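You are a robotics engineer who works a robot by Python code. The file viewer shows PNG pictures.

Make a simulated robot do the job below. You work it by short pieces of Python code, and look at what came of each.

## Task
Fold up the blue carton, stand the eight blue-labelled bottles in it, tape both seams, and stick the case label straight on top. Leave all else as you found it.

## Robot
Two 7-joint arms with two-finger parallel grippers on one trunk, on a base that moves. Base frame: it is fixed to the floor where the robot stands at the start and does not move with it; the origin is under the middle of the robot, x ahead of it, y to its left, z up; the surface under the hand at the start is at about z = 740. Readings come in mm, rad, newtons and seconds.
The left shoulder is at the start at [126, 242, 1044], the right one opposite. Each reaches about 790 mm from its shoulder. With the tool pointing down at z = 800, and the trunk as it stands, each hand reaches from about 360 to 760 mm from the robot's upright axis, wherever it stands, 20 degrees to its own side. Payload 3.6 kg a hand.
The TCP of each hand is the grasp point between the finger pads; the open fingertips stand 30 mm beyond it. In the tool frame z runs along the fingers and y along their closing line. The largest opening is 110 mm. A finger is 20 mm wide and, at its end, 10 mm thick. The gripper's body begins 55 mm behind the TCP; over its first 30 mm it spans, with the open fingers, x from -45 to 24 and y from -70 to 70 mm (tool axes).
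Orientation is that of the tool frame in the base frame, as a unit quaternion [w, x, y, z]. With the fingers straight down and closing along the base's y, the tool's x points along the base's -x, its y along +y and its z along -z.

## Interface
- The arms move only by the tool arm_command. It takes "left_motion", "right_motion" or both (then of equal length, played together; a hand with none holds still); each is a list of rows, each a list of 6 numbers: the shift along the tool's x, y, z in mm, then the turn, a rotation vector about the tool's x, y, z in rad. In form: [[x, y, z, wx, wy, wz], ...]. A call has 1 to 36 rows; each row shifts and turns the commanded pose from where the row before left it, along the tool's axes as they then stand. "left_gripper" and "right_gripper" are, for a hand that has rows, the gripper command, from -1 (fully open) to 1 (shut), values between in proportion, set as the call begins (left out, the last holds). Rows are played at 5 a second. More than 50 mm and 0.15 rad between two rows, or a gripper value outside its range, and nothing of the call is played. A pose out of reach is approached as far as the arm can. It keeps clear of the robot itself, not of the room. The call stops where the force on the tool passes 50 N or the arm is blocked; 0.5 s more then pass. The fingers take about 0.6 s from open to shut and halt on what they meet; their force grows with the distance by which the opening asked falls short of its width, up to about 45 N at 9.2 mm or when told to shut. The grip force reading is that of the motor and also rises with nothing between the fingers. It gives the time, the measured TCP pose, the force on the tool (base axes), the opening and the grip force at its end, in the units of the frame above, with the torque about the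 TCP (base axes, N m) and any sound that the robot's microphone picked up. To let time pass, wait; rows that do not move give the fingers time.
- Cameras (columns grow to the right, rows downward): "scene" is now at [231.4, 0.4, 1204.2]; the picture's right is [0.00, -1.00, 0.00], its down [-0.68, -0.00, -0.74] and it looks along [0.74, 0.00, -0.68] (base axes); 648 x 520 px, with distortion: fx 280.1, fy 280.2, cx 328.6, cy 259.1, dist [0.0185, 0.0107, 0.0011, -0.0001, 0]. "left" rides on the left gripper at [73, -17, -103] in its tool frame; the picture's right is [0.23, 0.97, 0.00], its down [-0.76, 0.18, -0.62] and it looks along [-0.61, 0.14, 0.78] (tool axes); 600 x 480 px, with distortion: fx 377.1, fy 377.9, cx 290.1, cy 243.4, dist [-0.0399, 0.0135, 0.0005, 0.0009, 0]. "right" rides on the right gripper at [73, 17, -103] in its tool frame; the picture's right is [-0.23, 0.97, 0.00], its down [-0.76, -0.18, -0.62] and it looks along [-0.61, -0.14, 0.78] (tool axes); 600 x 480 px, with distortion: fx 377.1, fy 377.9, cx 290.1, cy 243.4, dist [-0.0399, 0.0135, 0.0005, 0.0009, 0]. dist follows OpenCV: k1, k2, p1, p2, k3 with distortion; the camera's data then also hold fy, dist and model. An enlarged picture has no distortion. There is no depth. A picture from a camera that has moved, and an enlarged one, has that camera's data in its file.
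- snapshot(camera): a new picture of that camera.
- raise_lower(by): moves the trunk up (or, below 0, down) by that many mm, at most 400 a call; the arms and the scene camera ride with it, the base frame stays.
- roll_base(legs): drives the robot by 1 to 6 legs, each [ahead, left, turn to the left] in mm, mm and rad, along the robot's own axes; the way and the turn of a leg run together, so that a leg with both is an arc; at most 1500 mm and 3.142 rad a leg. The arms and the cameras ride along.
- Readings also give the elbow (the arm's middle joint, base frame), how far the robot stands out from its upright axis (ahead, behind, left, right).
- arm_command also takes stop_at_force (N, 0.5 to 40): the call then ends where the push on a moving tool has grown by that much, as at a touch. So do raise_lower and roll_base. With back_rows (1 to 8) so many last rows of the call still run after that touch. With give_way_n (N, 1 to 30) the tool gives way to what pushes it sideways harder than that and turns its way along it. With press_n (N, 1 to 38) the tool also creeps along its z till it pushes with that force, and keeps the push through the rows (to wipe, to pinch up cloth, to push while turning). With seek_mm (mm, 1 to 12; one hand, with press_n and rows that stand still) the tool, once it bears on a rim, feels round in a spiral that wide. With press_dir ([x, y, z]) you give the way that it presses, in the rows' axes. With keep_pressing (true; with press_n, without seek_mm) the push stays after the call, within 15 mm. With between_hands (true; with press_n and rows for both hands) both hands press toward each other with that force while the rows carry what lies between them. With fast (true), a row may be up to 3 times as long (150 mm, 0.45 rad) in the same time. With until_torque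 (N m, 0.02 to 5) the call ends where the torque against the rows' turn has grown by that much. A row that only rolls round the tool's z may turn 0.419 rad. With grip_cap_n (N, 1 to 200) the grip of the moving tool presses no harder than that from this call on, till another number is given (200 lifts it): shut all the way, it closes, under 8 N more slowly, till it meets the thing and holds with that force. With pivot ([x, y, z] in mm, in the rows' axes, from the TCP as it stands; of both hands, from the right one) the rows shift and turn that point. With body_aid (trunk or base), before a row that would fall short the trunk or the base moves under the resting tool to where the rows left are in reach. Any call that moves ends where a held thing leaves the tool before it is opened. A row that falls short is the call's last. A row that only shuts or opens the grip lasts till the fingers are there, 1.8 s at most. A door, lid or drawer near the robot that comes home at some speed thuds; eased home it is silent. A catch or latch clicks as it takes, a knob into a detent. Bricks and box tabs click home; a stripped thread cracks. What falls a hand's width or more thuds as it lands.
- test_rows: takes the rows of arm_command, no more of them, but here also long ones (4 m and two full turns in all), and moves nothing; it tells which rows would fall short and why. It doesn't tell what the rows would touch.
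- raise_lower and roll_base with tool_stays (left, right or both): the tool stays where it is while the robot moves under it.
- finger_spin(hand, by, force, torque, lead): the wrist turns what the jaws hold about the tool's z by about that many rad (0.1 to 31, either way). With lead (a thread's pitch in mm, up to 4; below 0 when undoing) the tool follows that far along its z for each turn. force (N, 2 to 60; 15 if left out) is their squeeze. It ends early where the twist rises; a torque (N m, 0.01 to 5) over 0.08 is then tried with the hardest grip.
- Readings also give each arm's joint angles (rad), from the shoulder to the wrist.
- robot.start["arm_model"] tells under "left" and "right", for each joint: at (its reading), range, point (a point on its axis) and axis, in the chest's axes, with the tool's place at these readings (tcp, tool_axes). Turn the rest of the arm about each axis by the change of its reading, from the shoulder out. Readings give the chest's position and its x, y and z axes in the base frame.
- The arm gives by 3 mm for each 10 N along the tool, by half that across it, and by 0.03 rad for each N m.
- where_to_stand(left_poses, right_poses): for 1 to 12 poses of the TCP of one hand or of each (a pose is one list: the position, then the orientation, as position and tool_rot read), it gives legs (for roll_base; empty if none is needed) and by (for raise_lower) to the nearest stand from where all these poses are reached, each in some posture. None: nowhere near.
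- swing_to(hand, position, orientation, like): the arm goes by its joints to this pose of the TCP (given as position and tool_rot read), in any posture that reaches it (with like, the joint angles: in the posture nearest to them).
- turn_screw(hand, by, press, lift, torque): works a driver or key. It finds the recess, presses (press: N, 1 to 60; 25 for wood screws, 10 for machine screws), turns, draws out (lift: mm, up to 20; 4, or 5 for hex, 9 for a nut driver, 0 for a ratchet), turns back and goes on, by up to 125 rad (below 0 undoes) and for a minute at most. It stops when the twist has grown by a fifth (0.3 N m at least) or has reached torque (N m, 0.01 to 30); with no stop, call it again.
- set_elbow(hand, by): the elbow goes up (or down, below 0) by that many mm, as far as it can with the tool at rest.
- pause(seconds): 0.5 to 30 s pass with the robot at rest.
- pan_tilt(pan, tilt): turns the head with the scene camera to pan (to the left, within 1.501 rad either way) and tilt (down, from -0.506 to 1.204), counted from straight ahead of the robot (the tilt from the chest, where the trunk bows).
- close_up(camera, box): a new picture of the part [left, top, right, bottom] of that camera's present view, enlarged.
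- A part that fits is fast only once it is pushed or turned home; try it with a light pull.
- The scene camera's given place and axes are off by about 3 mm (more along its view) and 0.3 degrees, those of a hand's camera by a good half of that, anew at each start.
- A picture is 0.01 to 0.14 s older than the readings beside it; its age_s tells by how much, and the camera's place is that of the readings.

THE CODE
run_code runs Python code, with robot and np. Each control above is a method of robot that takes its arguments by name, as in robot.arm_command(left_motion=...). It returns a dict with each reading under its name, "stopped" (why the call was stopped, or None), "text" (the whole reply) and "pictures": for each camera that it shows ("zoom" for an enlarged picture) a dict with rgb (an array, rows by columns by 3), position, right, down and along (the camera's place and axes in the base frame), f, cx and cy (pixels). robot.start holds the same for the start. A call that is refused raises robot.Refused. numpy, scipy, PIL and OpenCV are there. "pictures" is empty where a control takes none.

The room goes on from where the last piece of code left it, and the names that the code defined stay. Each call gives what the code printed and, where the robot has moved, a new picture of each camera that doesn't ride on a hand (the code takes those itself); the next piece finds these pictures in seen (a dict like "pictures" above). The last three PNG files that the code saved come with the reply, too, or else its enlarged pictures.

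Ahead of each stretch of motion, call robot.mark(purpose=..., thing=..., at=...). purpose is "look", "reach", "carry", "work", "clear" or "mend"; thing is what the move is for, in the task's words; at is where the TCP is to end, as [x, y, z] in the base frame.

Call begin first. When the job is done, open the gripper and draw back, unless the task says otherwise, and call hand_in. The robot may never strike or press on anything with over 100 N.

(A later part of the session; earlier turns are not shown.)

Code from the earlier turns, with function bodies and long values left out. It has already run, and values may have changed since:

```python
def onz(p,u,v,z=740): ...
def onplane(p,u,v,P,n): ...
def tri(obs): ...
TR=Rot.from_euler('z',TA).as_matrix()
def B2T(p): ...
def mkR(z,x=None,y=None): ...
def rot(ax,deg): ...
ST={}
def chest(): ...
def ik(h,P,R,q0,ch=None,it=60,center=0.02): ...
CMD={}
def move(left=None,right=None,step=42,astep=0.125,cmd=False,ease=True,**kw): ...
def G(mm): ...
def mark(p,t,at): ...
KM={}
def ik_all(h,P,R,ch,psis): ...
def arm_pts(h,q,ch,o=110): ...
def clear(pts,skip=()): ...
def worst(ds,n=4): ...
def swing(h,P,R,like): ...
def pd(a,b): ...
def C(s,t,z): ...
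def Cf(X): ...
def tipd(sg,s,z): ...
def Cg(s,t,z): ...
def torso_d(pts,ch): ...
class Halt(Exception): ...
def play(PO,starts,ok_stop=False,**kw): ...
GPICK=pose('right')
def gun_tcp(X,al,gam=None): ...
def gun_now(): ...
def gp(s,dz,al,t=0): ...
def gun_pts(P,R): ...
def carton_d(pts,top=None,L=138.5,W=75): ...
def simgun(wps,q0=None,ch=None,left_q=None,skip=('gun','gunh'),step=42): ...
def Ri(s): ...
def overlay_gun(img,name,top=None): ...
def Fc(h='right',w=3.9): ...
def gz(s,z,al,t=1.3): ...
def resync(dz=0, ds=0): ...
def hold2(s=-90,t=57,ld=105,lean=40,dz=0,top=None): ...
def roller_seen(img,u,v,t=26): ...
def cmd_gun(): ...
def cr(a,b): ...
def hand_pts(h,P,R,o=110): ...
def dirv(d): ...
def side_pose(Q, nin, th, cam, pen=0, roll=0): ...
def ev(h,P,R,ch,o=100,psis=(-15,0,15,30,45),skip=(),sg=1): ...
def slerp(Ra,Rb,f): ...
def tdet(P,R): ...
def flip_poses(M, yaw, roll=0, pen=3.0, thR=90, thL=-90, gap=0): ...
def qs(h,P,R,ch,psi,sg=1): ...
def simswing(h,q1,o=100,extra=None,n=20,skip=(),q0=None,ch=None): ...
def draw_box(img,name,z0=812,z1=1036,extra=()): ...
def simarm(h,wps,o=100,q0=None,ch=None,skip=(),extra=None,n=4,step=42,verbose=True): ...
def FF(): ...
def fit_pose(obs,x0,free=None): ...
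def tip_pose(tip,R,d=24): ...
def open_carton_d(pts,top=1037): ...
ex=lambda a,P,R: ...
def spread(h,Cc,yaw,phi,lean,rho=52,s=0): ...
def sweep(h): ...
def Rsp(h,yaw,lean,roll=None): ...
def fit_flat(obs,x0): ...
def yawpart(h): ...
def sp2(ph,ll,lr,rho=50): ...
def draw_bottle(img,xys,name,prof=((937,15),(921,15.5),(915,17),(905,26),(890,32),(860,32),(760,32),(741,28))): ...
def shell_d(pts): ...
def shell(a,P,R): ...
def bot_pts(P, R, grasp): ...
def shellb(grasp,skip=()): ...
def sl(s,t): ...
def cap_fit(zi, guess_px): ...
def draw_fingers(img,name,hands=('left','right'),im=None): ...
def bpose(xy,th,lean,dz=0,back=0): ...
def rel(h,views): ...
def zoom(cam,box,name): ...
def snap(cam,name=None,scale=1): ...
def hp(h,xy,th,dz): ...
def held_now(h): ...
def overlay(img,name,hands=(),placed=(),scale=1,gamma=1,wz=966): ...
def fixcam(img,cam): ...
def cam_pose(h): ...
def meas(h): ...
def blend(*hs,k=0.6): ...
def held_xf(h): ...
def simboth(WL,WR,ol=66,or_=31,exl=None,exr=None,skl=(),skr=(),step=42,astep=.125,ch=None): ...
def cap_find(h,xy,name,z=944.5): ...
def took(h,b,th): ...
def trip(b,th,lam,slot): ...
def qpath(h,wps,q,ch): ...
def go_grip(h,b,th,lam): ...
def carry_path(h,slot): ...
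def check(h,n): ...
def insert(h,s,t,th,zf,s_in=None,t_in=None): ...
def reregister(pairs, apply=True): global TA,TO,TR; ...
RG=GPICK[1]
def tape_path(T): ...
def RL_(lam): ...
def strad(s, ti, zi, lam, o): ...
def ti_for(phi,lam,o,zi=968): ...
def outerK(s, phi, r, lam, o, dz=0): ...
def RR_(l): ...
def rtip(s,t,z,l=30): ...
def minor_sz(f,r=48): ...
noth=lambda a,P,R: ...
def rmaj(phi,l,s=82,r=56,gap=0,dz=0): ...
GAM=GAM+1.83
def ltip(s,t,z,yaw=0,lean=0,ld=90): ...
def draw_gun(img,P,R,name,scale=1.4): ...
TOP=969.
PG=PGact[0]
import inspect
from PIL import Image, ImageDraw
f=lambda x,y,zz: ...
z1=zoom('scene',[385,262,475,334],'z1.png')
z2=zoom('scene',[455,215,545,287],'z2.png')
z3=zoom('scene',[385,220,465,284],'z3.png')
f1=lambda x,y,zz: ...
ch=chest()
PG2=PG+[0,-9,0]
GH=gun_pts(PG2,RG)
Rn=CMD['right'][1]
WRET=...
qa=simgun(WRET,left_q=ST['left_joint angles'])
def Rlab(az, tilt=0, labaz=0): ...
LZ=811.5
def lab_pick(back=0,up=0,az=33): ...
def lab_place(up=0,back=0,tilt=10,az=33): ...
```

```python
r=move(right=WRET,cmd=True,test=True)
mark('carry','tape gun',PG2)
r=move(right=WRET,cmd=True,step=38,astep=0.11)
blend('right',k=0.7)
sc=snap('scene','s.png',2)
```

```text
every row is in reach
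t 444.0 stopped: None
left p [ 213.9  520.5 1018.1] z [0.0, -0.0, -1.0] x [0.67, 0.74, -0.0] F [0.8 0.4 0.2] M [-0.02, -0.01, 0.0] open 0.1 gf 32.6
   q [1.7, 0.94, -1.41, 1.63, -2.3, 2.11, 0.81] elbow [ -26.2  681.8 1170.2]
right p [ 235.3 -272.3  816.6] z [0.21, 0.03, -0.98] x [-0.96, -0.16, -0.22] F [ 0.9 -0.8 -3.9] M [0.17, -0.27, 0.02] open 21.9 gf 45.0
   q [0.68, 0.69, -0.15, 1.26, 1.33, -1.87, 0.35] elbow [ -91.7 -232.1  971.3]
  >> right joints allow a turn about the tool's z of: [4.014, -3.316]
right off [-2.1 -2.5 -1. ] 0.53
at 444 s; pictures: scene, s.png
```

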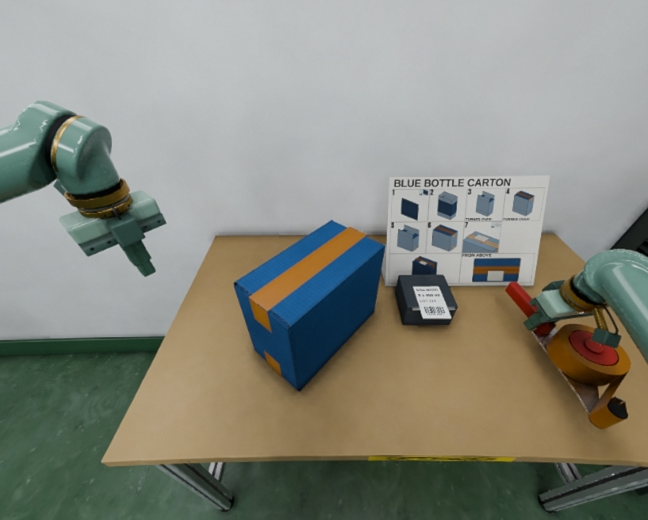

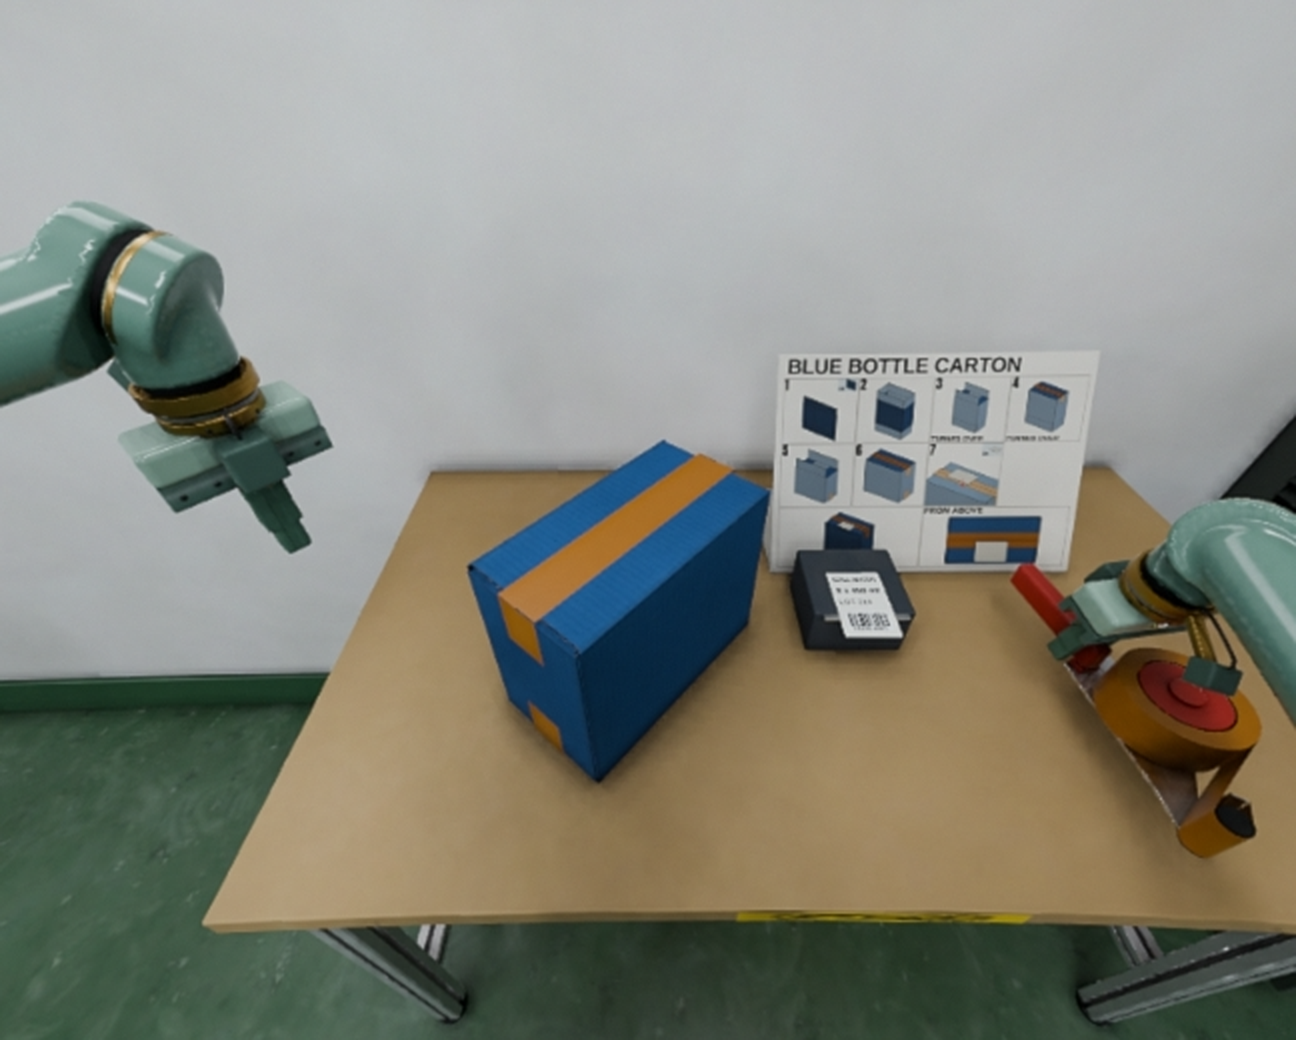

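```python
print(gun_pts(PG2,RG)[:,2].min(), (gun_pts(PG2,RG)[:,2]-gun_pts(PG2,RG)[:,3]).min())
r=move(right=[(PG2+[0,0,12],RG),(PG2+[0,0,0.5],RG)],cmd=True,step=14,astep=0.1,hold=1)
print(Fc())
```

```text
742.0629700266312 739.0629700266312
t 445.6 stopped: None
left p [ 213.9  520.5 1018. ] z [0.0, -0.0, -1.0] x [0.67, 0.74, -0.0] F [ 0.5 -0.7 -0.6] M [0.01, 0.02, 0.01] open 0.1 gf 33.0
   q [1.7, 0.94, -1.41, 1.63, -2.3, 2.11, 0.81] elbow [ -26.2  681.8 1170.2]
right p [ 238.  -268.3  773.6] z [0.2, 0.03, -0.98] x [-0.97, -0.16, -0.2] F [ 0.2 -0.  -3.2] M [0.15, -0.27, 0.03] open 21.9 gf 45.2
   q [0.67, 0.65, -0.18, 1.15, 1.24, -1.74, 0.25] elbow [ -87.  -222.2  964.4]
  >> right joints allow a turn about the tool's z of: [4.014, -3.316]
[0.2 0.1 0.7]
at 446 s; pictures: scene
```

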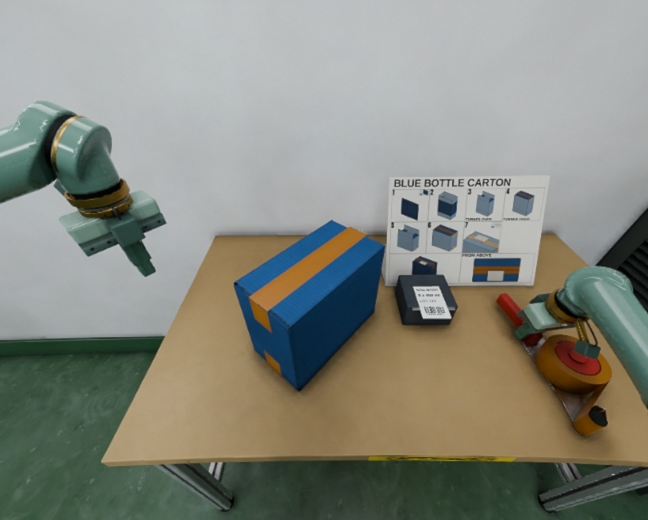

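```python
r=move(right=[(PG2+[0,0,-1.5],RG)],cmd=True,step=14,hold=1)
print(Fc())
ch=chest()
UP=(PG2-110*RG[:,2]+[0,10,0],RG)
qa=simarm('right',[UP],55)
for bk,up in((60,50),(50,70),(40,40)):
  for ps in(-30,-20,-10):
    s=qs('right',*lab_pick(bk,up),ch,ps,1)
    print(bk,up,ps,end=' ');simswing('right',s[1],55,q0=qa,extra=lambda a:min(pd(a,GH),carton_d(a)),skip=('gun','gunh'))
```

```text
t 446.0 stopped: None
left p [ 213.8  520.6 1018. ] z [0.0, -0.0, -1.0] x [0.67, 0.74, -0.0] F [-0.1  0.2  0.2] M [0.02, -0.01, 0.01] open 0.1 gf 32.1
   q [1.7, 0.94, -1.41, 1.63, -2.3, 2.11, 0.81] elbow [ -26.2  681.8 1170.2]
right p [ 236.8 -267.1  772.2] z [0.2, 0.03, -0.98] x [-0.97, -0.16, -0.2] F [-0.1 -0.3 -1.2] M [0.18, 0.17, 0.01] open 21.9 gf 45.3
   q [0.67, 0.65, -0.18, 1.15, 1.24, -1.73, 0.25] elbow [ -87.  -222.2  964.4]
  >> right joints allow a turn about the tool's z of: [4.014, -3.316]
[ 0.1 -0.3  2.7]
right rows 4 ikerr 0 mg 0.88 q [0.7, 0.9, -0.3, 1.5, 1.6, -2.0, 0.6] [('gun', -27), ('gunh', -19), ('table', 23), ('disp', 129)]
60 50 -30 Traceback (most recent call last):
  File "code238", line 9, in <module>
    print(bk,up,ps,end=' ');simswing('right',s[1],55,q0=qa,extra=lambda a:min(pd(a,GH),carton_d(a)),skip=('gun','gunh'))
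                                             ~^^^
TypeError: 'NoneType' object is not subscriptable
at 446 s; pictures: scene
```

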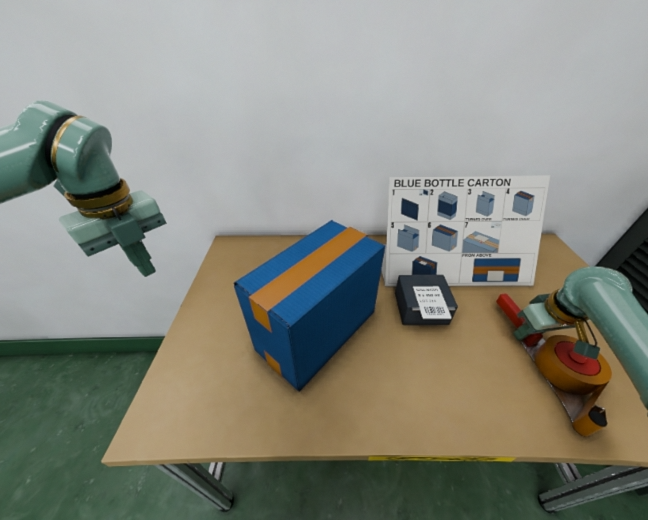

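```python
for bk,up in((60,50),(50,70),(40,40),(35,20)):
  for s in ik_all('right',*lab_pick(bk,up),ch,[-30,-15,0]):
    if s[1][5]<0 or s[1][0]<-0.3: continue
    print(bk,up,s[0],round(s[2],2),end=' ');simswing('right',s[1],55,q0=qa,extra=lambda a:min(pd(a,GH),carton_d(a)),skip=('gun','gunh'))
```

```text
60 50 -30 0.81 right q0 [0.7, 0.9, -0.3, 1.5, 1.6, -2.0, 0.6] q1 [0.1, 1.0, -0.5, 1.7, 0.3, 0.5, 1.8] [('carton', 8), ('label', 42), ('disp', 45), ('table', 48)] dev 72 zmin 831 len 233
60 50 -15 0.81 right q0 [0.7, 0.9, -0.3, 1.5, 1.6, -2.0, 0.6] q1 [0.4, 1.2, -0.9, 1.7, 0.7, 0.7, 1.5] [('carton', 25), ('disp', 36), ('label', 37), ('table', 50)] dev 76 zmin 834 len 227
60 50 0 0.81 right q0 [0.7, 0.9, -0.3, 1.5, 1.6, -2.0, 0.6] q1 [0.9, 1.2, -1.6, 1.7, 1.0, 0.9, 1.2] [('disp', 9), ('label', 19), ('carton', 29), ('table', 59)] dev 89 zmin 843 len 257
50 70 -30 0.76 right q0 [0.7, 0.9, -0.3, 1.5, 1.6, -2.0, 0.6] q1 [0.1, 1.0, -0.5, 1.8, 0.4, 0.4, 1.9] [('carton', 18), ('disp', 43), ('label', 43), ('table', 60)] dev 68 zmin 841 len 230
50 70 -15 0.76 right q0 [0.7, 0.9, -0.3, 1.5, 1.6, -2.0, 0.6] q1 [0.4, 1.2, -0.9, 1.8, 0.8, 0.6, 1.5] [('disp', 32), ('carton', 33), ('label', 36), ('table', 64)] dev 71 zmin 846 len 223
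50 70 0 0.76 right q0 [0.7, 0.9, -0.3, 1.5, 1.6, -2.0, 0.6] q1 [0.9, 1.3, -1.6, 1.8, 1.0, 0.8, 1.2] [('disp', 10), ('label', 21), ('carton', 47), ('table', 76)] dev 85 zmin 858 len 254
40 40 -30 0.87 right q0 [0.7, 0.9, -0.3, 1.5, 1.6, -2.0, 0.6] q1 [0.2, 1.0, -0.6, 1.6, 0.3, 0.5, 1.8] [('carton', 9), ('label', 23), ('disp', 26), ('table', 45)] dev 77 zmin 828 len 241
40 40 -15 0.87 right q0 [0.7, 0.9, -0.3, 1.5, 1.6, -2.0, 0.6] q1 [0.5, 1.1, -1.0, 1.6, 0.8, 0.7, 1.5] [('label', 18), ('disp', 18), ('carton', 24), ('table', 46)] dev 76 zmin 829 len 235
40 40 0 0.87 right q0 [0.7, 0.9, -0.3, 1.5, 1.6, -2.0, 0.6] q1 [0.9, 1.2, -1.6, 1.6, 1.0, 0.9, 1.2] [('disp', -2), ('label', 5), ('carton', 24), ('table', 53)] dev 83 zmin 837 len 258
35 20 -30 0.95 right q0 [0.7, 0.9, -0.3, 1.5, 1.6, -2.0, 0.6] q1 [0.2, 0.9, -0.7, 1.6, 0.3, 0.6, 1.8] [('carton', 2), ('label', 20), ('disp', 21), ('table', 33)] dev 82 zmin 816 len 250
35 20 -15 0.95 right q0 [0.7, 0.9, -0.3, 1.5, 1.6, -2.0, 0.6] q1 [0.5, 1.1, -1.1, 1.6, 0.7, 0.7, 1.5] [('carton', 12), ('disp', 13), ('label', 17), ('table', 32)] dev 79 zmin 816 len 244
35 20 0 0.95 right q0 [0.7, 0.9, -0.3, 1.5, 1.6, -2.0, 0.6] q1 [0.8, 1.1, -1.6, 1.6, 1.0, 0.9, 1.3] [('disp', -2), ('carton', 12), ('label', 12), ('table', 34)] dev 82 zmin 820 len 262
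at 446 s; pictures: none, as the robot has not moved
```

```python
UP1=(PG2-55*RG[:,2],RG);UP=(np.array([195,-245,935.]),RG)
qa=simarm('right',[UP1,UP],55,skip=('gun','gunh'))
for bk,up in((70,110),(60,90)):
  for s in ik_all('right',*lab_pick(bk,up),ch,[-35,-20]):
    if s[1][5]<0 or s[1][0]<-0.3: continue
    print(bk,up,s[0],round(s[2],2),end=' ');simswing('right',s[1],55,q0=qa,extra=lambda a:min(pd(a,GH),carton_d(a)),skip=('gun','gunh'))
    qb=simarm('right',[lab_pick(40,25),lab_pick(30,0),lab_pick(0,0)],22,q0=s[1],skip=('gun','gunh','label'),extra=lambda a,P,R:{'G':pd(a,GH)})
    qc=simarm('right',[lab_pick(0,12),lab_pick(30,50),(np.array([150,0,1010.]),slerp(lab_pick()[1],lab_place()[1],.35)),lab_place(60,10),lab_place()],0,q0=qb,skip=('gun','gunh','label'),extra=lambda a,P,R:{'G':pd(a,GH),'cart':carton_d(a)})
```

```text
right rows 6 ikerr 0 mg 0.83 q [0.8, 1.1, -0.4, 1.7, 1.8, -2.0, 0.8] [('table', 21), ('disp', 130), ('label', 150), ('card', 155)]
70 110 -35 0.61 right q0 [0.8, 1.1, -0.4, 1.7, 1.8, -2.0, 0.8] q1 [-0.1, 1.0, -0.2, 1.9, 0.1, 0.3, 2.2] [('carton', 65), ('disp', 86), ('label', 86), ('table', 106)] dev 74 zmin 888 len 223
right rows 5 ikerr 0 mg 0.68 q [0.3, 0.8, -0.7, 1.4, 0.1, 0.6, 1.9] [('G', 11), ('disp', 13), ('table', 14), ('card', 155)]
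right rows 14 ikerr 3 mg 0.01 q [0.2, -0.3, -0.8, 2.0, -0.9, -1.2, 2.8] [('cart', 5), ('disp', 23), ('G', 27), ('table', 34)]
70 110 -20 0.61 right q0 [0.8, 1.1, -0.4, 1.7, 1.8, -2.0, 0.8] q1 [0.0, 1.2, -0.5, 1.9, 0.7, 0.5, 1.6] [('carton', 69), ('disp', 72), ('label', 77), ('table', 96)] dev 70 zmin 880 len 199
right rows 5 ikerr 0 mg 0.68 q [0.4, 0.9, -0.9, 1.4, 0.4, 0.6, 1.7] [('G', 11), ('disp', 13), ('table', 14), ('card', 155)]
right rows 14 ikerr 4 mg 0.01 q [0.1, -0.3, -0.8, 2.0, -0.9, -1.2, 2.8] [('cart', 5), ('disp', 23), ('G', 27), ('table', 34)]
60 90 -35 0.68 right q0 [0.8, 1.1, -0.4, 1.7, 1.8, -2.0, 0.8] q1 [-0.0, 1.0, -0.3, 1.8, 0.1, 0.4, 2.1] [('carton', 58), ('label', 65), ('disp', 65), ('table', 96)] dev 81 zmin 880 len 228
right rows 4 ikerr 0 mg 0.76 q [0.3, 0.8, -0.7, 1.4, 0.1, 0.6, 1.9] [('G', 10), ('disp', 13), ('table', 14), ('card', 155)]
right rows 14 ikerr 3 mg 0.01 q [0.2, -0.3, -0.8, 2.0, -0.9, -1.2, 2.8] [('cart', 5), ('disp', 23), ('G', 27), ('table', 34)]
60 90 -20 0.68 right q0 [0.8, 1.1, -0.4, 1.7, 1.8, -2.0, 0.8] q1 [0.2, 1.2, -0.6, 1.8, 0.7, 0.5, 1.6] [('disp', 55), ('label', 57), ('carton', 64), ('table', 87)] dev 72 zmin 871 len 207
right rows 4 ikerr 0 mg 0.76 q [0.5, 0.9, -0.9, 1.4, 0.5, 0.6, 1.7] [('G', 10), ('disp', 13), ('table', 14), ('card', 155)]
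right rows 14 ikerr 4 mg 0.01 q [0.1, -0.3, -0.8, 2.0, -0.9, -1.2, 2.8] [('cart', 5), ('disp', 23), ('G', 27), ('table', 34)]
at 446 s; pictures: none, as the robot has not moved
```

```python
Rpl=lab_place()[1];Rpk=lab_pick()[1]
for q0_ in ([0.5,0.9,-0.9,1.4,0.5,0.6,1.7],[0.3,0.8,-0.7,1.4,0.1,0.6,1.9]):
  q0_=ik('right',*lab_pick(),np.array(q0_),ch,it=8)[0]
  for mid in ([(np.array([190,-70,880.]),slerp(Rpk,Rpl,.8)),(np.array([150,20,990.]),Rpl)],[(np.array([190,-40,870.]),slerp(Rpk,Rpl,.6)),(np.array([140,80,960.]),Rpl),(np.array([140,140,1030.]),Rpl)]):
    Q,e=qpath('right',[lab_pick(0,12),lab_pick(15,35)]+mid+[lab_place(55,10),lab_place()],q0_,ch)
    print(round(e));print(Q[::2].round(1))
```

```text
0
[[ 0.4  0.9 -0.9  1.5  0.5  0.6  1.6]
 [ 0.1  0.8 -0.4  1.8  0.9  0.2  1.3]
 [-0.1  0.2  0.1  2.   0.9 -0.3  1.1]
 [-0.1 -0.2  0.2  2.1  0.5 -0.5  1.3]
 [-0.1 -0.3 -0.1  2.4  0.  -0.7  1.7]
 [-0.1 -0.3 -0.4  2.4 -0.4 -0.9  2.1]
 [ 0.  -0.3 -0.6  2.3 -0.7 -1.2  2.4]
 [ 0.2 -0.4 -0.8  2.1 -0.8 -1.4  2.6]
 [ 0.2 -0.3 -0.8  2.  -0.9 -1.2  2.8]]
7
[[ 0.4  0.9 -0.9  1.5  0.5  0.6  1.6]
 [ 0.1  0.8 -0.4  1.8  1.   0.2  1.2]
 [-0.1  0.1  0.1  2.   0.8 -0.4  1.1]
 [-0.2 -0.3 -0.   2.2  0.3 -0.5  1.3]
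 [-0.2 -0.4 -0.4  2.3 -0.6 -0.7  2.1]
 [-0.  -0.3 -0.7  2.3 -0.7 -1.1  2.4]
 [ 0.2 -0.4 -0.8  2.1 -0.8 -1.4  2.6]
 [ 0.1 -0.3 -0.8  2.  -0.9 -1.2  2.8]]
0
[[ 0.3  0.9 -0.6  1.5  0.2  0.5  1.9]
 [ 0.1  0.7 -0.3  1.8  0.5  0.2  1.7]
 [-0.1  0.3 -0.   2.   0.5 -0.2  1.6]
 [-0.1 -0.1  0.1  2.1  0.3 -0.5  1.6]
 [-0.1 -0.2 -0.1  2.4 -0.1 -0.7  1.8]
 [-0.1 -0.3 -0.4  2.4 -0.5 -1.   2.1]
 [ 0.  -0.3 -0.6  2.3 -0.7 -1.2  2.4]
 [ 0.2 -0.4 -0.8  2.1 -0.8 -1.4  2.6]
 [ 0.2 -0.3 -0.8  2.  -0.9 -1.2  2.8]]
1
[[ 0.3  0.9 -0.6  1.5  0.2  0.5  1.9]
 [ 0.   0.7 -0.3  1.8  0.5  0.1  1.7]
 [-0.1  0.2 -0.   2.   0.4 -0.3  1.6]
 [-0.2 -0.2 -0.1  2.2  0.1 -0.5  1.6]
 [-0.2 -0.4 -0.4  2.3 -0.6 -0.7  2.1]
 [-0.  -0.3 -0.7  2.3 -0.7 -1.1  2.4]
 [ 0.2 -0.4 -0.8  2.1 -0.8 -1.4  2.6]
 [ 0.1 -0.3 -0.8  2.  -0.9 -1.2  2.8]]
at 446 s; pictures: none, as the robot has not moved
```

```python
mark('clear','tape gun',UP[0])
r=move(right=[CMD['right']],cmd=True,rg=G(52),hold=1,quiet=True)
r=move(right=[UP1,UP],cmd=True,step=40)
s=[s for s in ik_all('right',*lab_pick(60,90),ch,[-18]) if s[1][5]>0 and s[1][0]>-0.3][0]
simswing('right',s[1],55,extra=lambda a:min(pd(a,GH),carton_d(a)),skip=('gun','gunh'))
sc=snap('scene','s.png',2)
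```

```text
t 448.5 stopped: None
left p [ 213.5  520.6 1018.1] z [0.0, -0.0, -1.0] x [0.67, 0.74, -0.0] F [ 0.1  0.2 -0.2] M [0.0, 0.03, 0.01] open 0.1 gf 32.3
   q [1.7, 0.94, -1.41, 1.63, -2.3, 2.11, 0.81] elbow [ -24.   678.6 1166.5]
right p [ 194.5 -242.4  935.7] z [0.2, 0.03, -0.98] x [-0.97, -0.16, -0.2] F [ 0.4 -0.1 -0.3] M [-0.0, -0.01, 0.01] open 51.8 gf 0.0
   q [0.7, 0.9, -0.18, 1.67, 1.81, -2.28, 0.87] elbow [-110.4 -280.6 1016.3]
  >> right joints allow a turn about the tool's z of: [2.094, -4.014]
right q0 [0.7, 0.9, -0.2, 1.7, 1.8, -2.3, 0.9] q1 [0.2, 1.2, -0.7, 1.8, 0.8, 0.5, 1.5] [('disp', 50), ('label', 55), ('carton', 63), ('table', 89)] dev 74 zmin 874 len 209
at 448 s; pictures: scene, s.png
```

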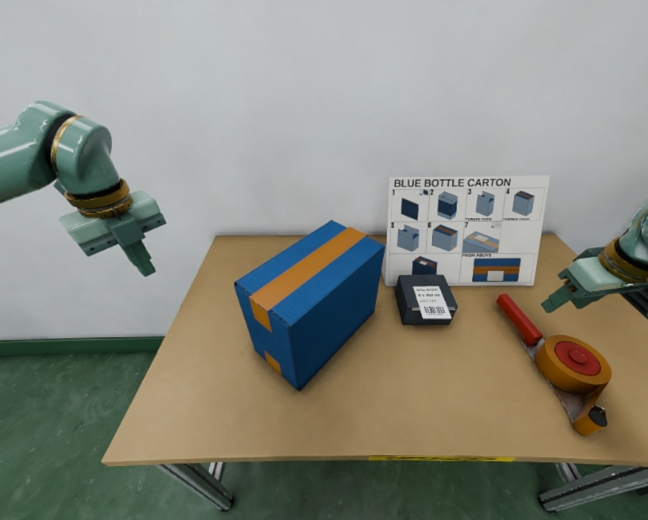

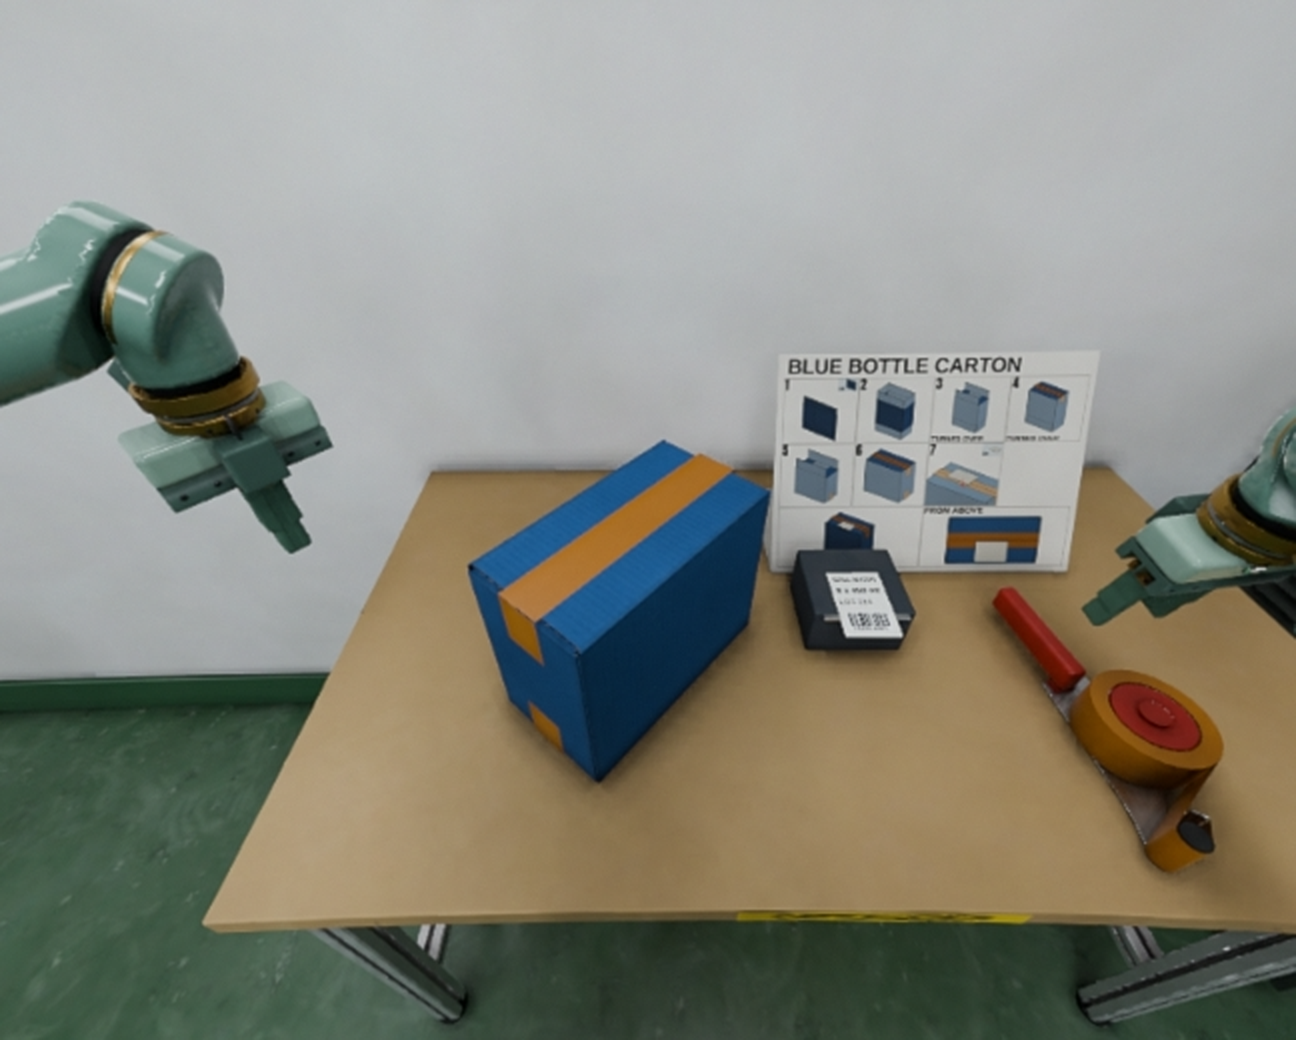

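```python
ZT=zoom('scene',[225,210,395,346],'zt.png');Image.fromarray(ZT['rgb']).resize((1296,1040),Image.LANCZOS).save('zt.png')
print('roller',onz(sc,1196/2,832/2,792).round(), 'handle end',onz(sc,1003/2,595/2,780).round())
mark('reach','case label',lab_pick()[0])
r=swing('right',*lab_pick(60,90),s[1])
blend('right')
rc=snap('right','r.png',2);sc=snap('scene','s.png',2)
```

```text
roller [  51. -270.  792.] handle end [ 330. -243.  780.]
t 452.0 stopped: None
left p [ 213.6  520.7 1018.1] z [0.0, -0.0, -1.0] x [0.67, 0.74, -0.0] F [-0.9 -0.5  0.6] M [0.0, 0.01, -0.02] open 0.1 gf 32.6
   q [1.7, 0.94, -1.41, 1.63, -2.3, 2.11, 0.81] elbow [ -23.9  684.2 1168.4]
right p [ 181.1 -113.1  900.8] z [0.84, 0.54, -0.0] x [-0.54, 0.84, -0.0] F [-0.2  0.4  0.5] M [0.02, 0.02, 0.02] open 51.8 gf 0.0
   q [0.2, 1.21, -0.68, 1.83, 0.77, 0.53, 1.52] elbow [-207.9 -322.8 1044.1]
right off [-0.1 -0.6 -0.2] 0.34
at 452 s; pictures: scene, zt.png, r.png, s.png
```

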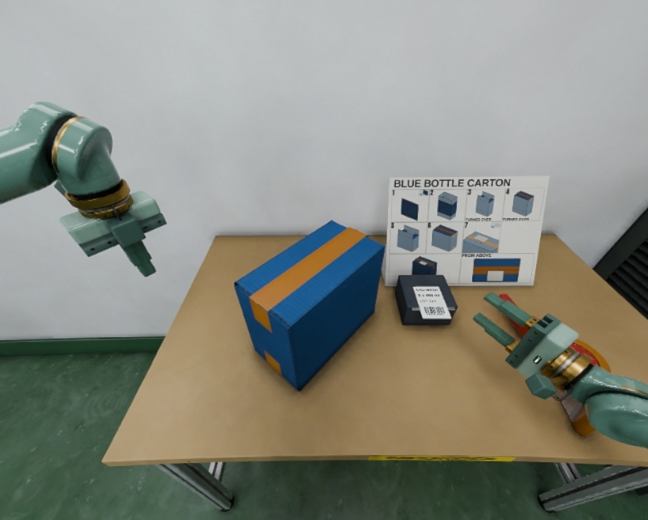

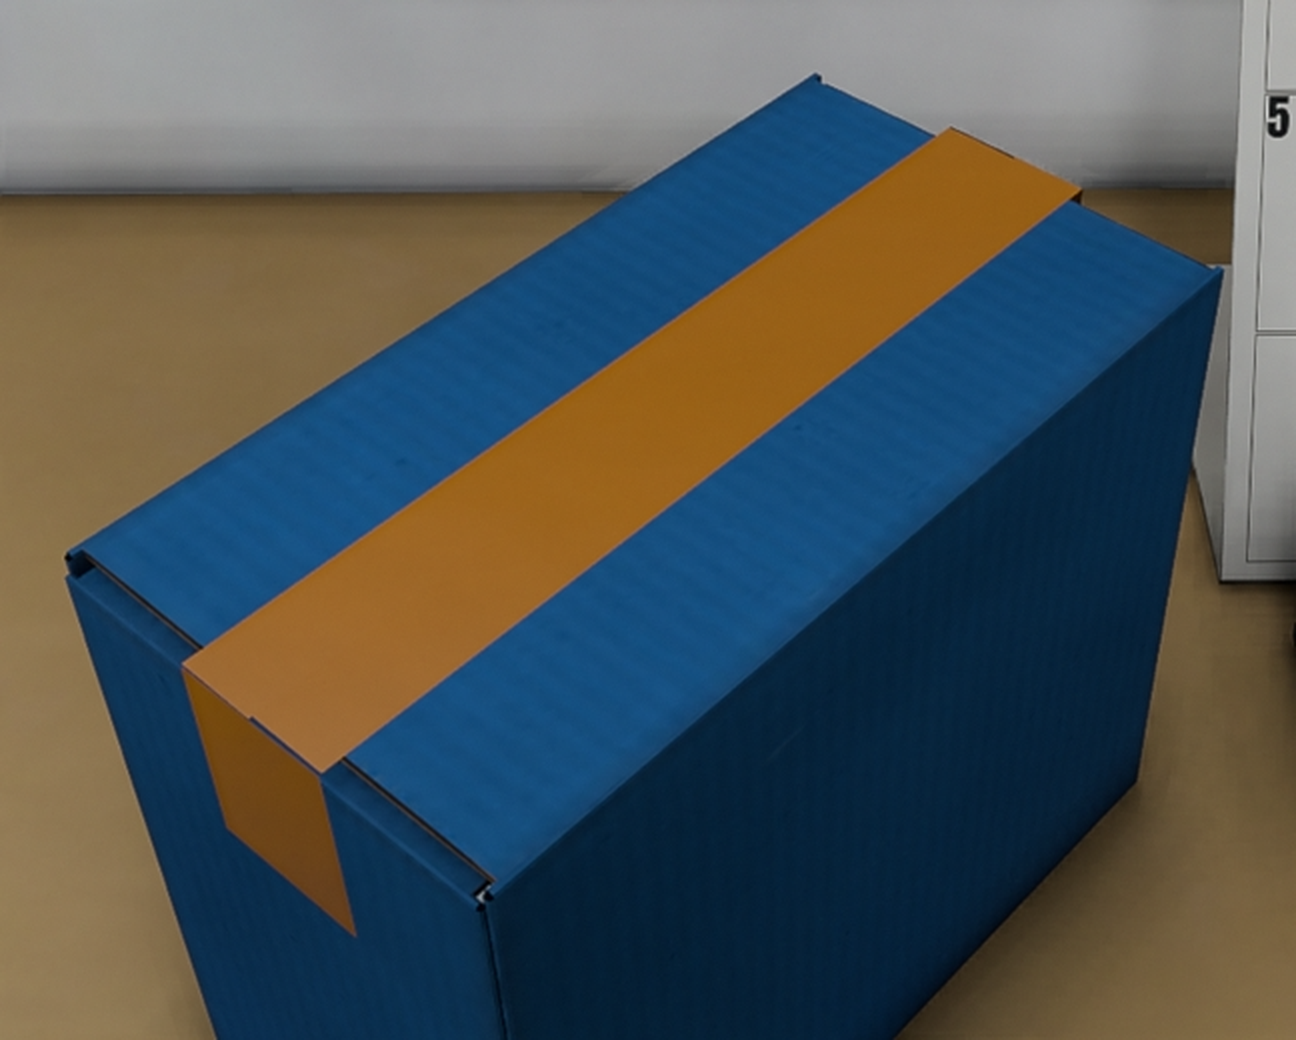

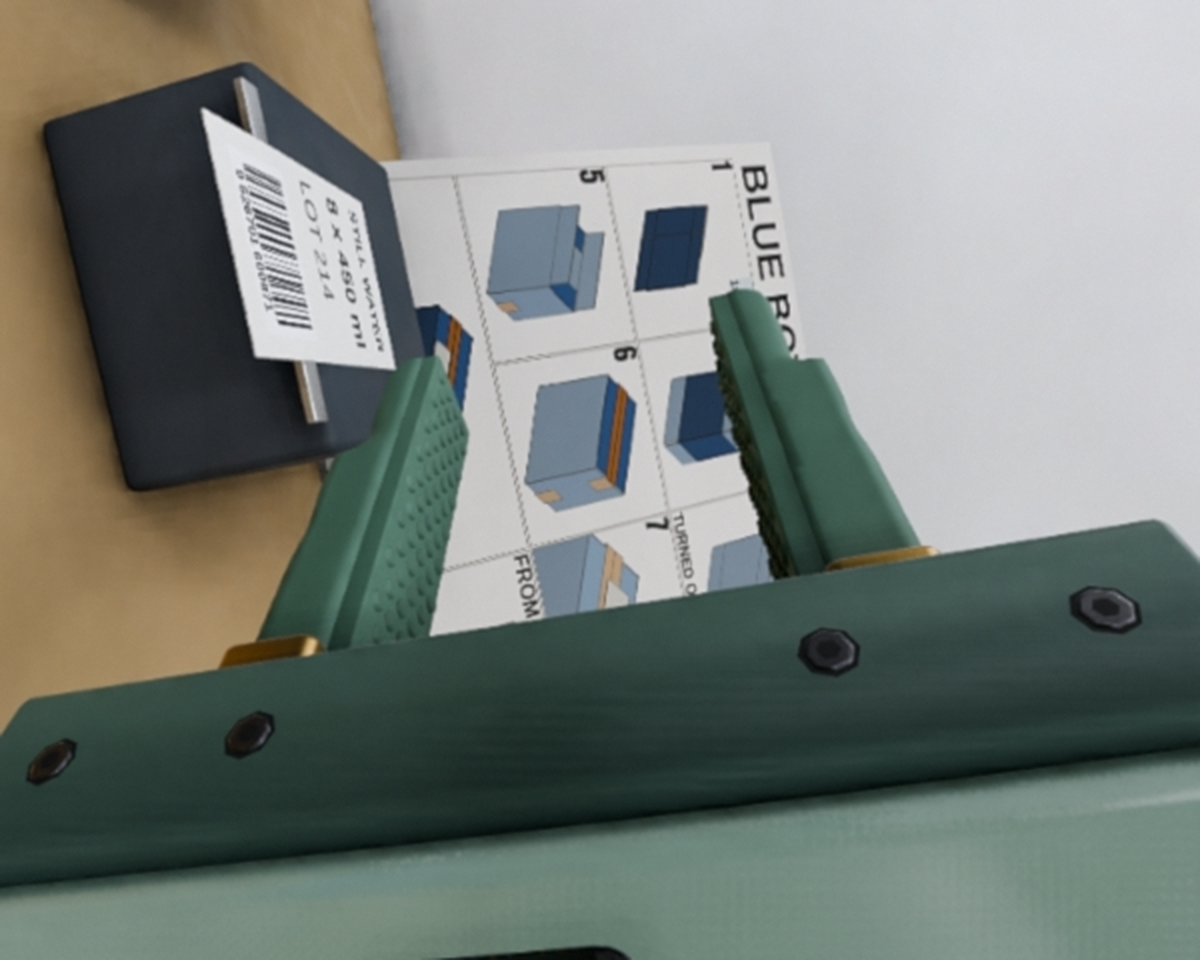

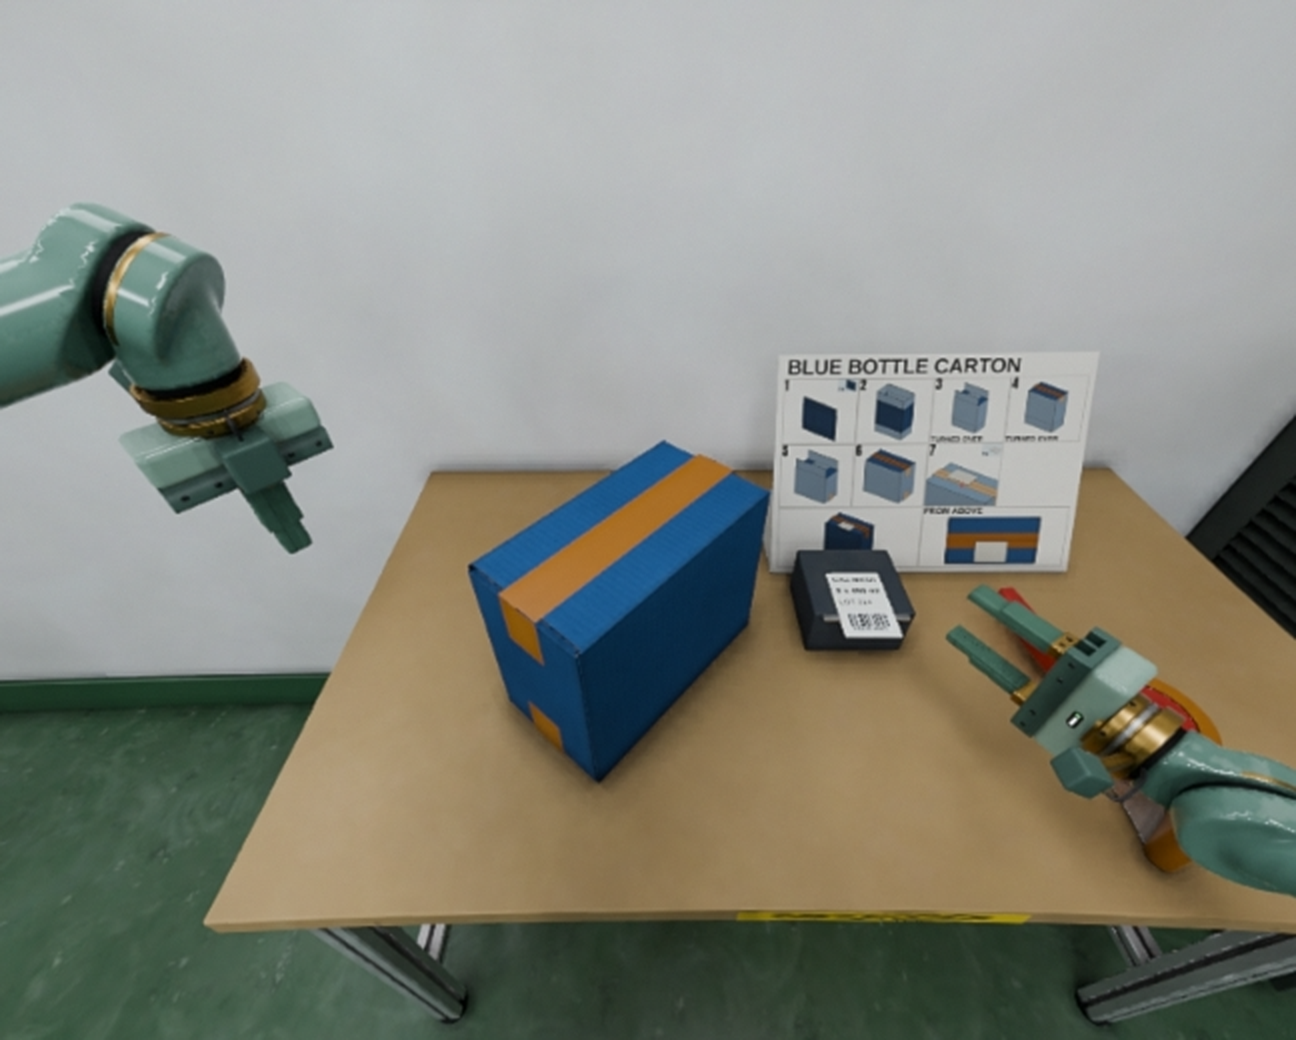

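```python
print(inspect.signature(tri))
h=lambda p:((p[0]-.5)/2,(p[1]-.5)/2)
A=[(411,354),(779,352),(959,810),(551,812),(399,688),(1018,686)];B=[(362,203),(395,369),(255,357),(202,109),(240,78),(312,421)]
LC=[]
for a,b in zip(A,B):
    try: t=tri([(z1,*h(a)),(rc,*h(b))])
    except Exception as e: t=tri(z1,h(a),rc,h(b))
    print(t);LC.append(t)
for zz in(810,812,814): print(zz,[onz(rc,*h(b),zz)[:2].round(1).tolist() for b in B[:4]])
g=lambda p,zz=TOP:Cf(onz(ZT,*h(p),zz)).round(1).tolist()
print('tape',[g(p) for p in[(183,663),(322,772),(949,127),(1082,190)]])
print('flap ends',[g(p) for p in[(84,553),(497,880),(824,82),(1213,268)]])
print('edge',[g(p,TOP-2) for p in[(497,893),(860,577),(1222,271)]])
```

```text
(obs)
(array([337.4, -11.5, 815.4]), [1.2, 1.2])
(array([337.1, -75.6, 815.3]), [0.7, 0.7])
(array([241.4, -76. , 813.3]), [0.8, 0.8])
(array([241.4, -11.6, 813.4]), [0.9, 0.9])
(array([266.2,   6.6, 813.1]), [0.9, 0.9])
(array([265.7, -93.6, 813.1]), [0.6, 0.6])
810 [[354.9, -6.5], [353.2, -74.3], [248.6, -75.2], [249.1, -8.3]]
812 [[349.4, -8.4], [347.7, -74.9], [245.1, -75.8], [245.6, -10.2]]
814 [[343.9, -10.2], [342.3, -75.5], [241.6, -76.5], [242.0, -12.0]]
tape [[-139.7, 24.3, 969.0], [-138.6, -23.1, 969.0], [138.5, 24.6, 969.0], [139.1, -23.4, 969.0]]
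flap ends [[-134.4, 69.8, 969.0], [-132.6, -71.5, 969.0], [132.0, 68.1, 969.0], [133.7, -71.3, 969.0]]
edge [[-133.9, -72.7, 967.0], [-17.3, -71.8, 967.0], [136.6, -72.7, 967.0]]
at 452 s; pictures: none, as the robot has not moved
```

```python
LZ=813.7
def lab_pick(back=0,up=0,az=33,du=0): 
    R=Rlab(az);return (np.array([256.3+du,-64.2,LZ+up])-(30+back)*R[:,2],R)
W=[lab_pick(4,22,du=-30),lab_pick(0,0,du=-26)]
simarm('right',W,22,skip=('gun','gunh','label'),extra=lambda a,P,R:{'G':pd(a,GH)})
r=move(right=W,cmd=True,rg=G(22),step=30)
blend('right')
rc=snap('right','r.png',2);sc=snap('scene','s.png',2)
```

```text
right rows 4 ikerr 0 mg 0.73 q [0.4, 0.9, -0.9, 1.5, 0.6, 0.6, 1.5] [('table', 16), ('G', 20), ('disp', 40), ('card', 181)]
t 453.4 stopped: None
left p [ 213.5  520.7 1018.2] z [0.01, -0.0, -1.0] x [0.67, 0.74, 0.0] F [-0.3  0.4  0. ] M [0.02, -0.02, 0.0] open 0.1 gf 32.7
   q [1.7, 0.94, -1.41, 1.63, -2.3, 2.11, 0.81] elbow [ -23.9  684.2 1168.4]
right p [203.4 -80.2 811.4] z [0.84, 0.55, -0.0] x [-0.55, 0.84, -0.0] F [-0.1  0.3  0.7] M [-0.01, -0.03, 0.01] open 22.1 gf 0.0
   q [0.36, 0.94, -0.87, 1.51, 0.53, 0.63, 1.57] elbow [-175.  -277.   976.7]
  >> right joints allow a turn about the tool's z of: [1.745, -5.76]
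right off [-1.3  0.9 -2.1] 0.28
at 453 s; pictures: scene, r.png, s.png
```

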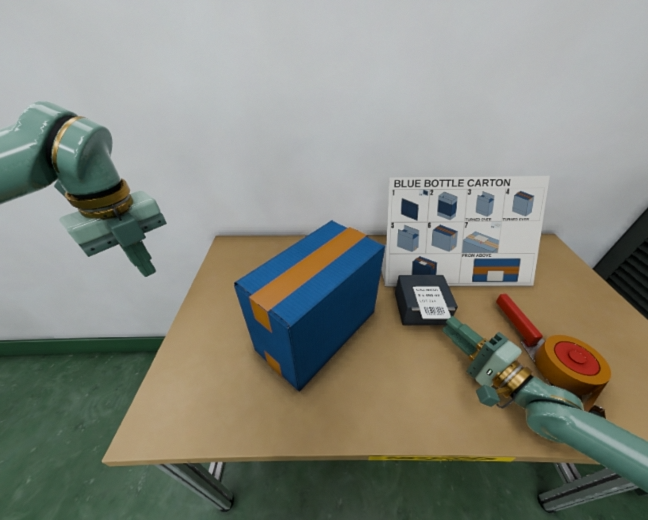

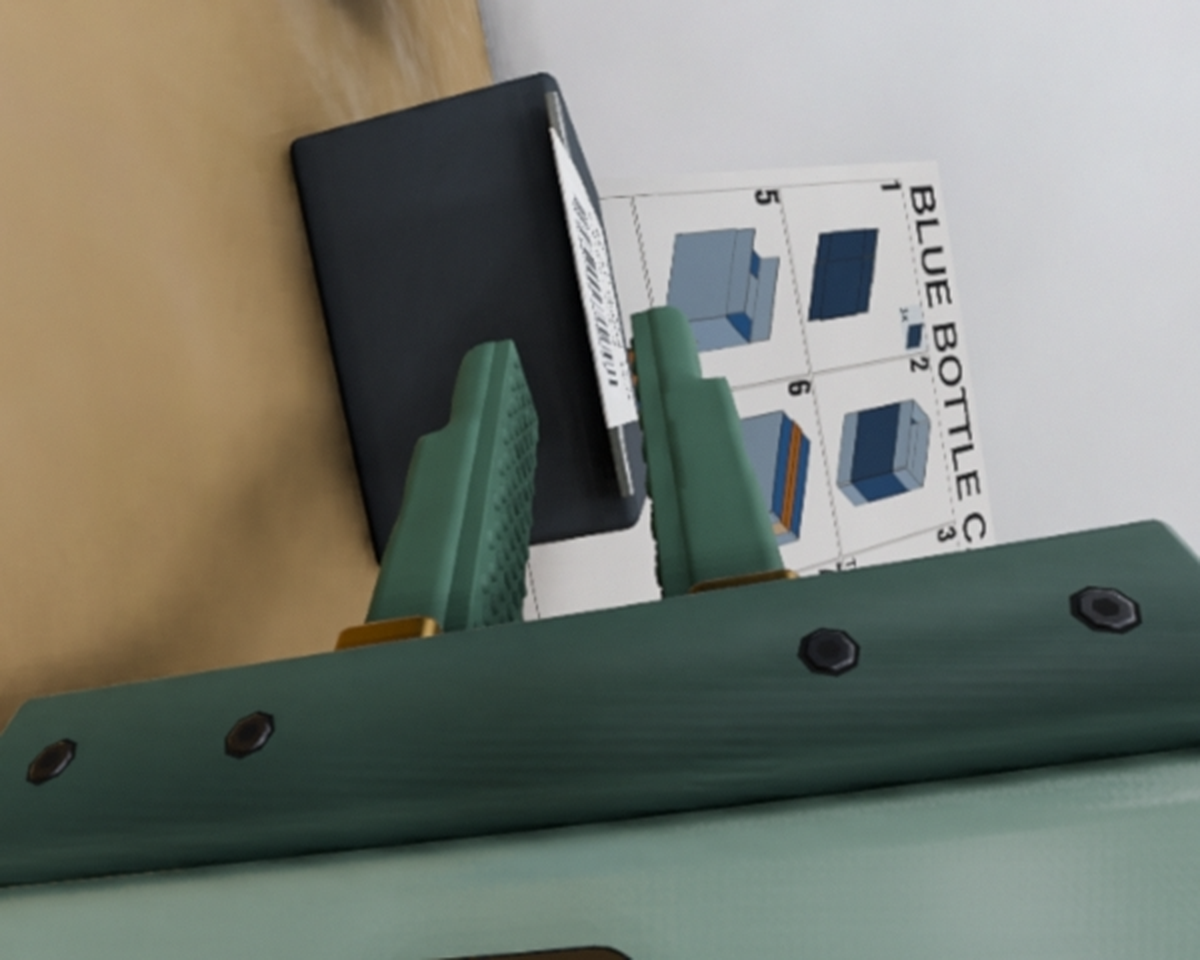

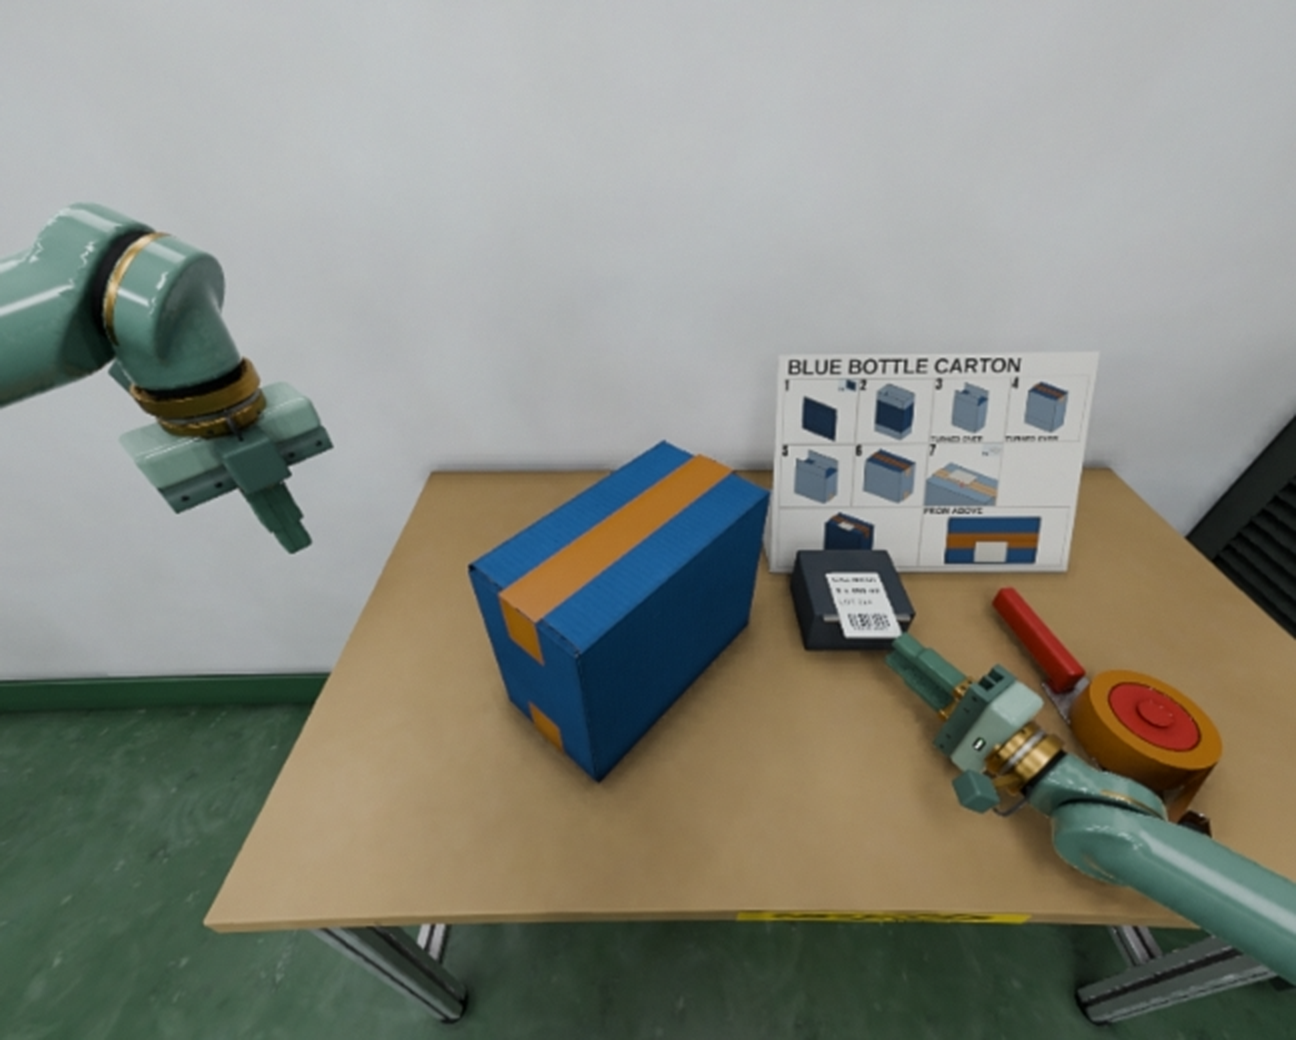

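```python
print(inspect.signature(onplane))
def ray(p,x,y):
    X=onz(p,x,y,p['position'][2]-100);d=X-p['position'];return d/np.linalg.norm(d)
o=np.array(rc['position'])
for p in[(549,128),(610,429)]:
    d=ray(rc,*h(p));print((o+d*(241.5-o[0])/d[0]).round(1))
d=ray(rc,*h((637,421)));print((o+d*(338-o[0])/d[0]).round(1))
Pb,Rb=cam_pose('right');Pc,Rc=B2T(Pb),TR.T@Rb;print('tool by cam',Pc,'meas',meas('right')[0],'cmd',CMD['right'][0])
for p in[(513,342),(634,314)]:
    d=ray(rc,*h(p));oo=Rc.T@(o-Pc);dd=Rc.T@d;print((oo+dd*(10-oo[0])/dd[0]).round(1))
```

```text
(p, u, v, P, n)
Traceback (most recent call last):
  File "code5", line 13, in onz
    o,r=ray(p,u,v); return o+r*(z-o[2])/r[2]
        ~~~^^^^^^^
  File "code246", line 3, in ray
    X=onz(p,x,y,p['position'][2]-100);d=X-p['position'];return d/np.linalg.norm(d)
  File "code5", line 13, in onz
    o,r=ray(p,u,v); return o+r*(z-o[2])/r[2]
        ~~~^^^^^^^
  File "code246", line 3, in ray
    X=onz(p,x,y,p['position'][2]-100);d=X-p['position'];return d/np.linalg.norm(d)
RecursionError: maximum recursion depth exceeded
at 453 s; pictures: none, as the robot has not moved
```

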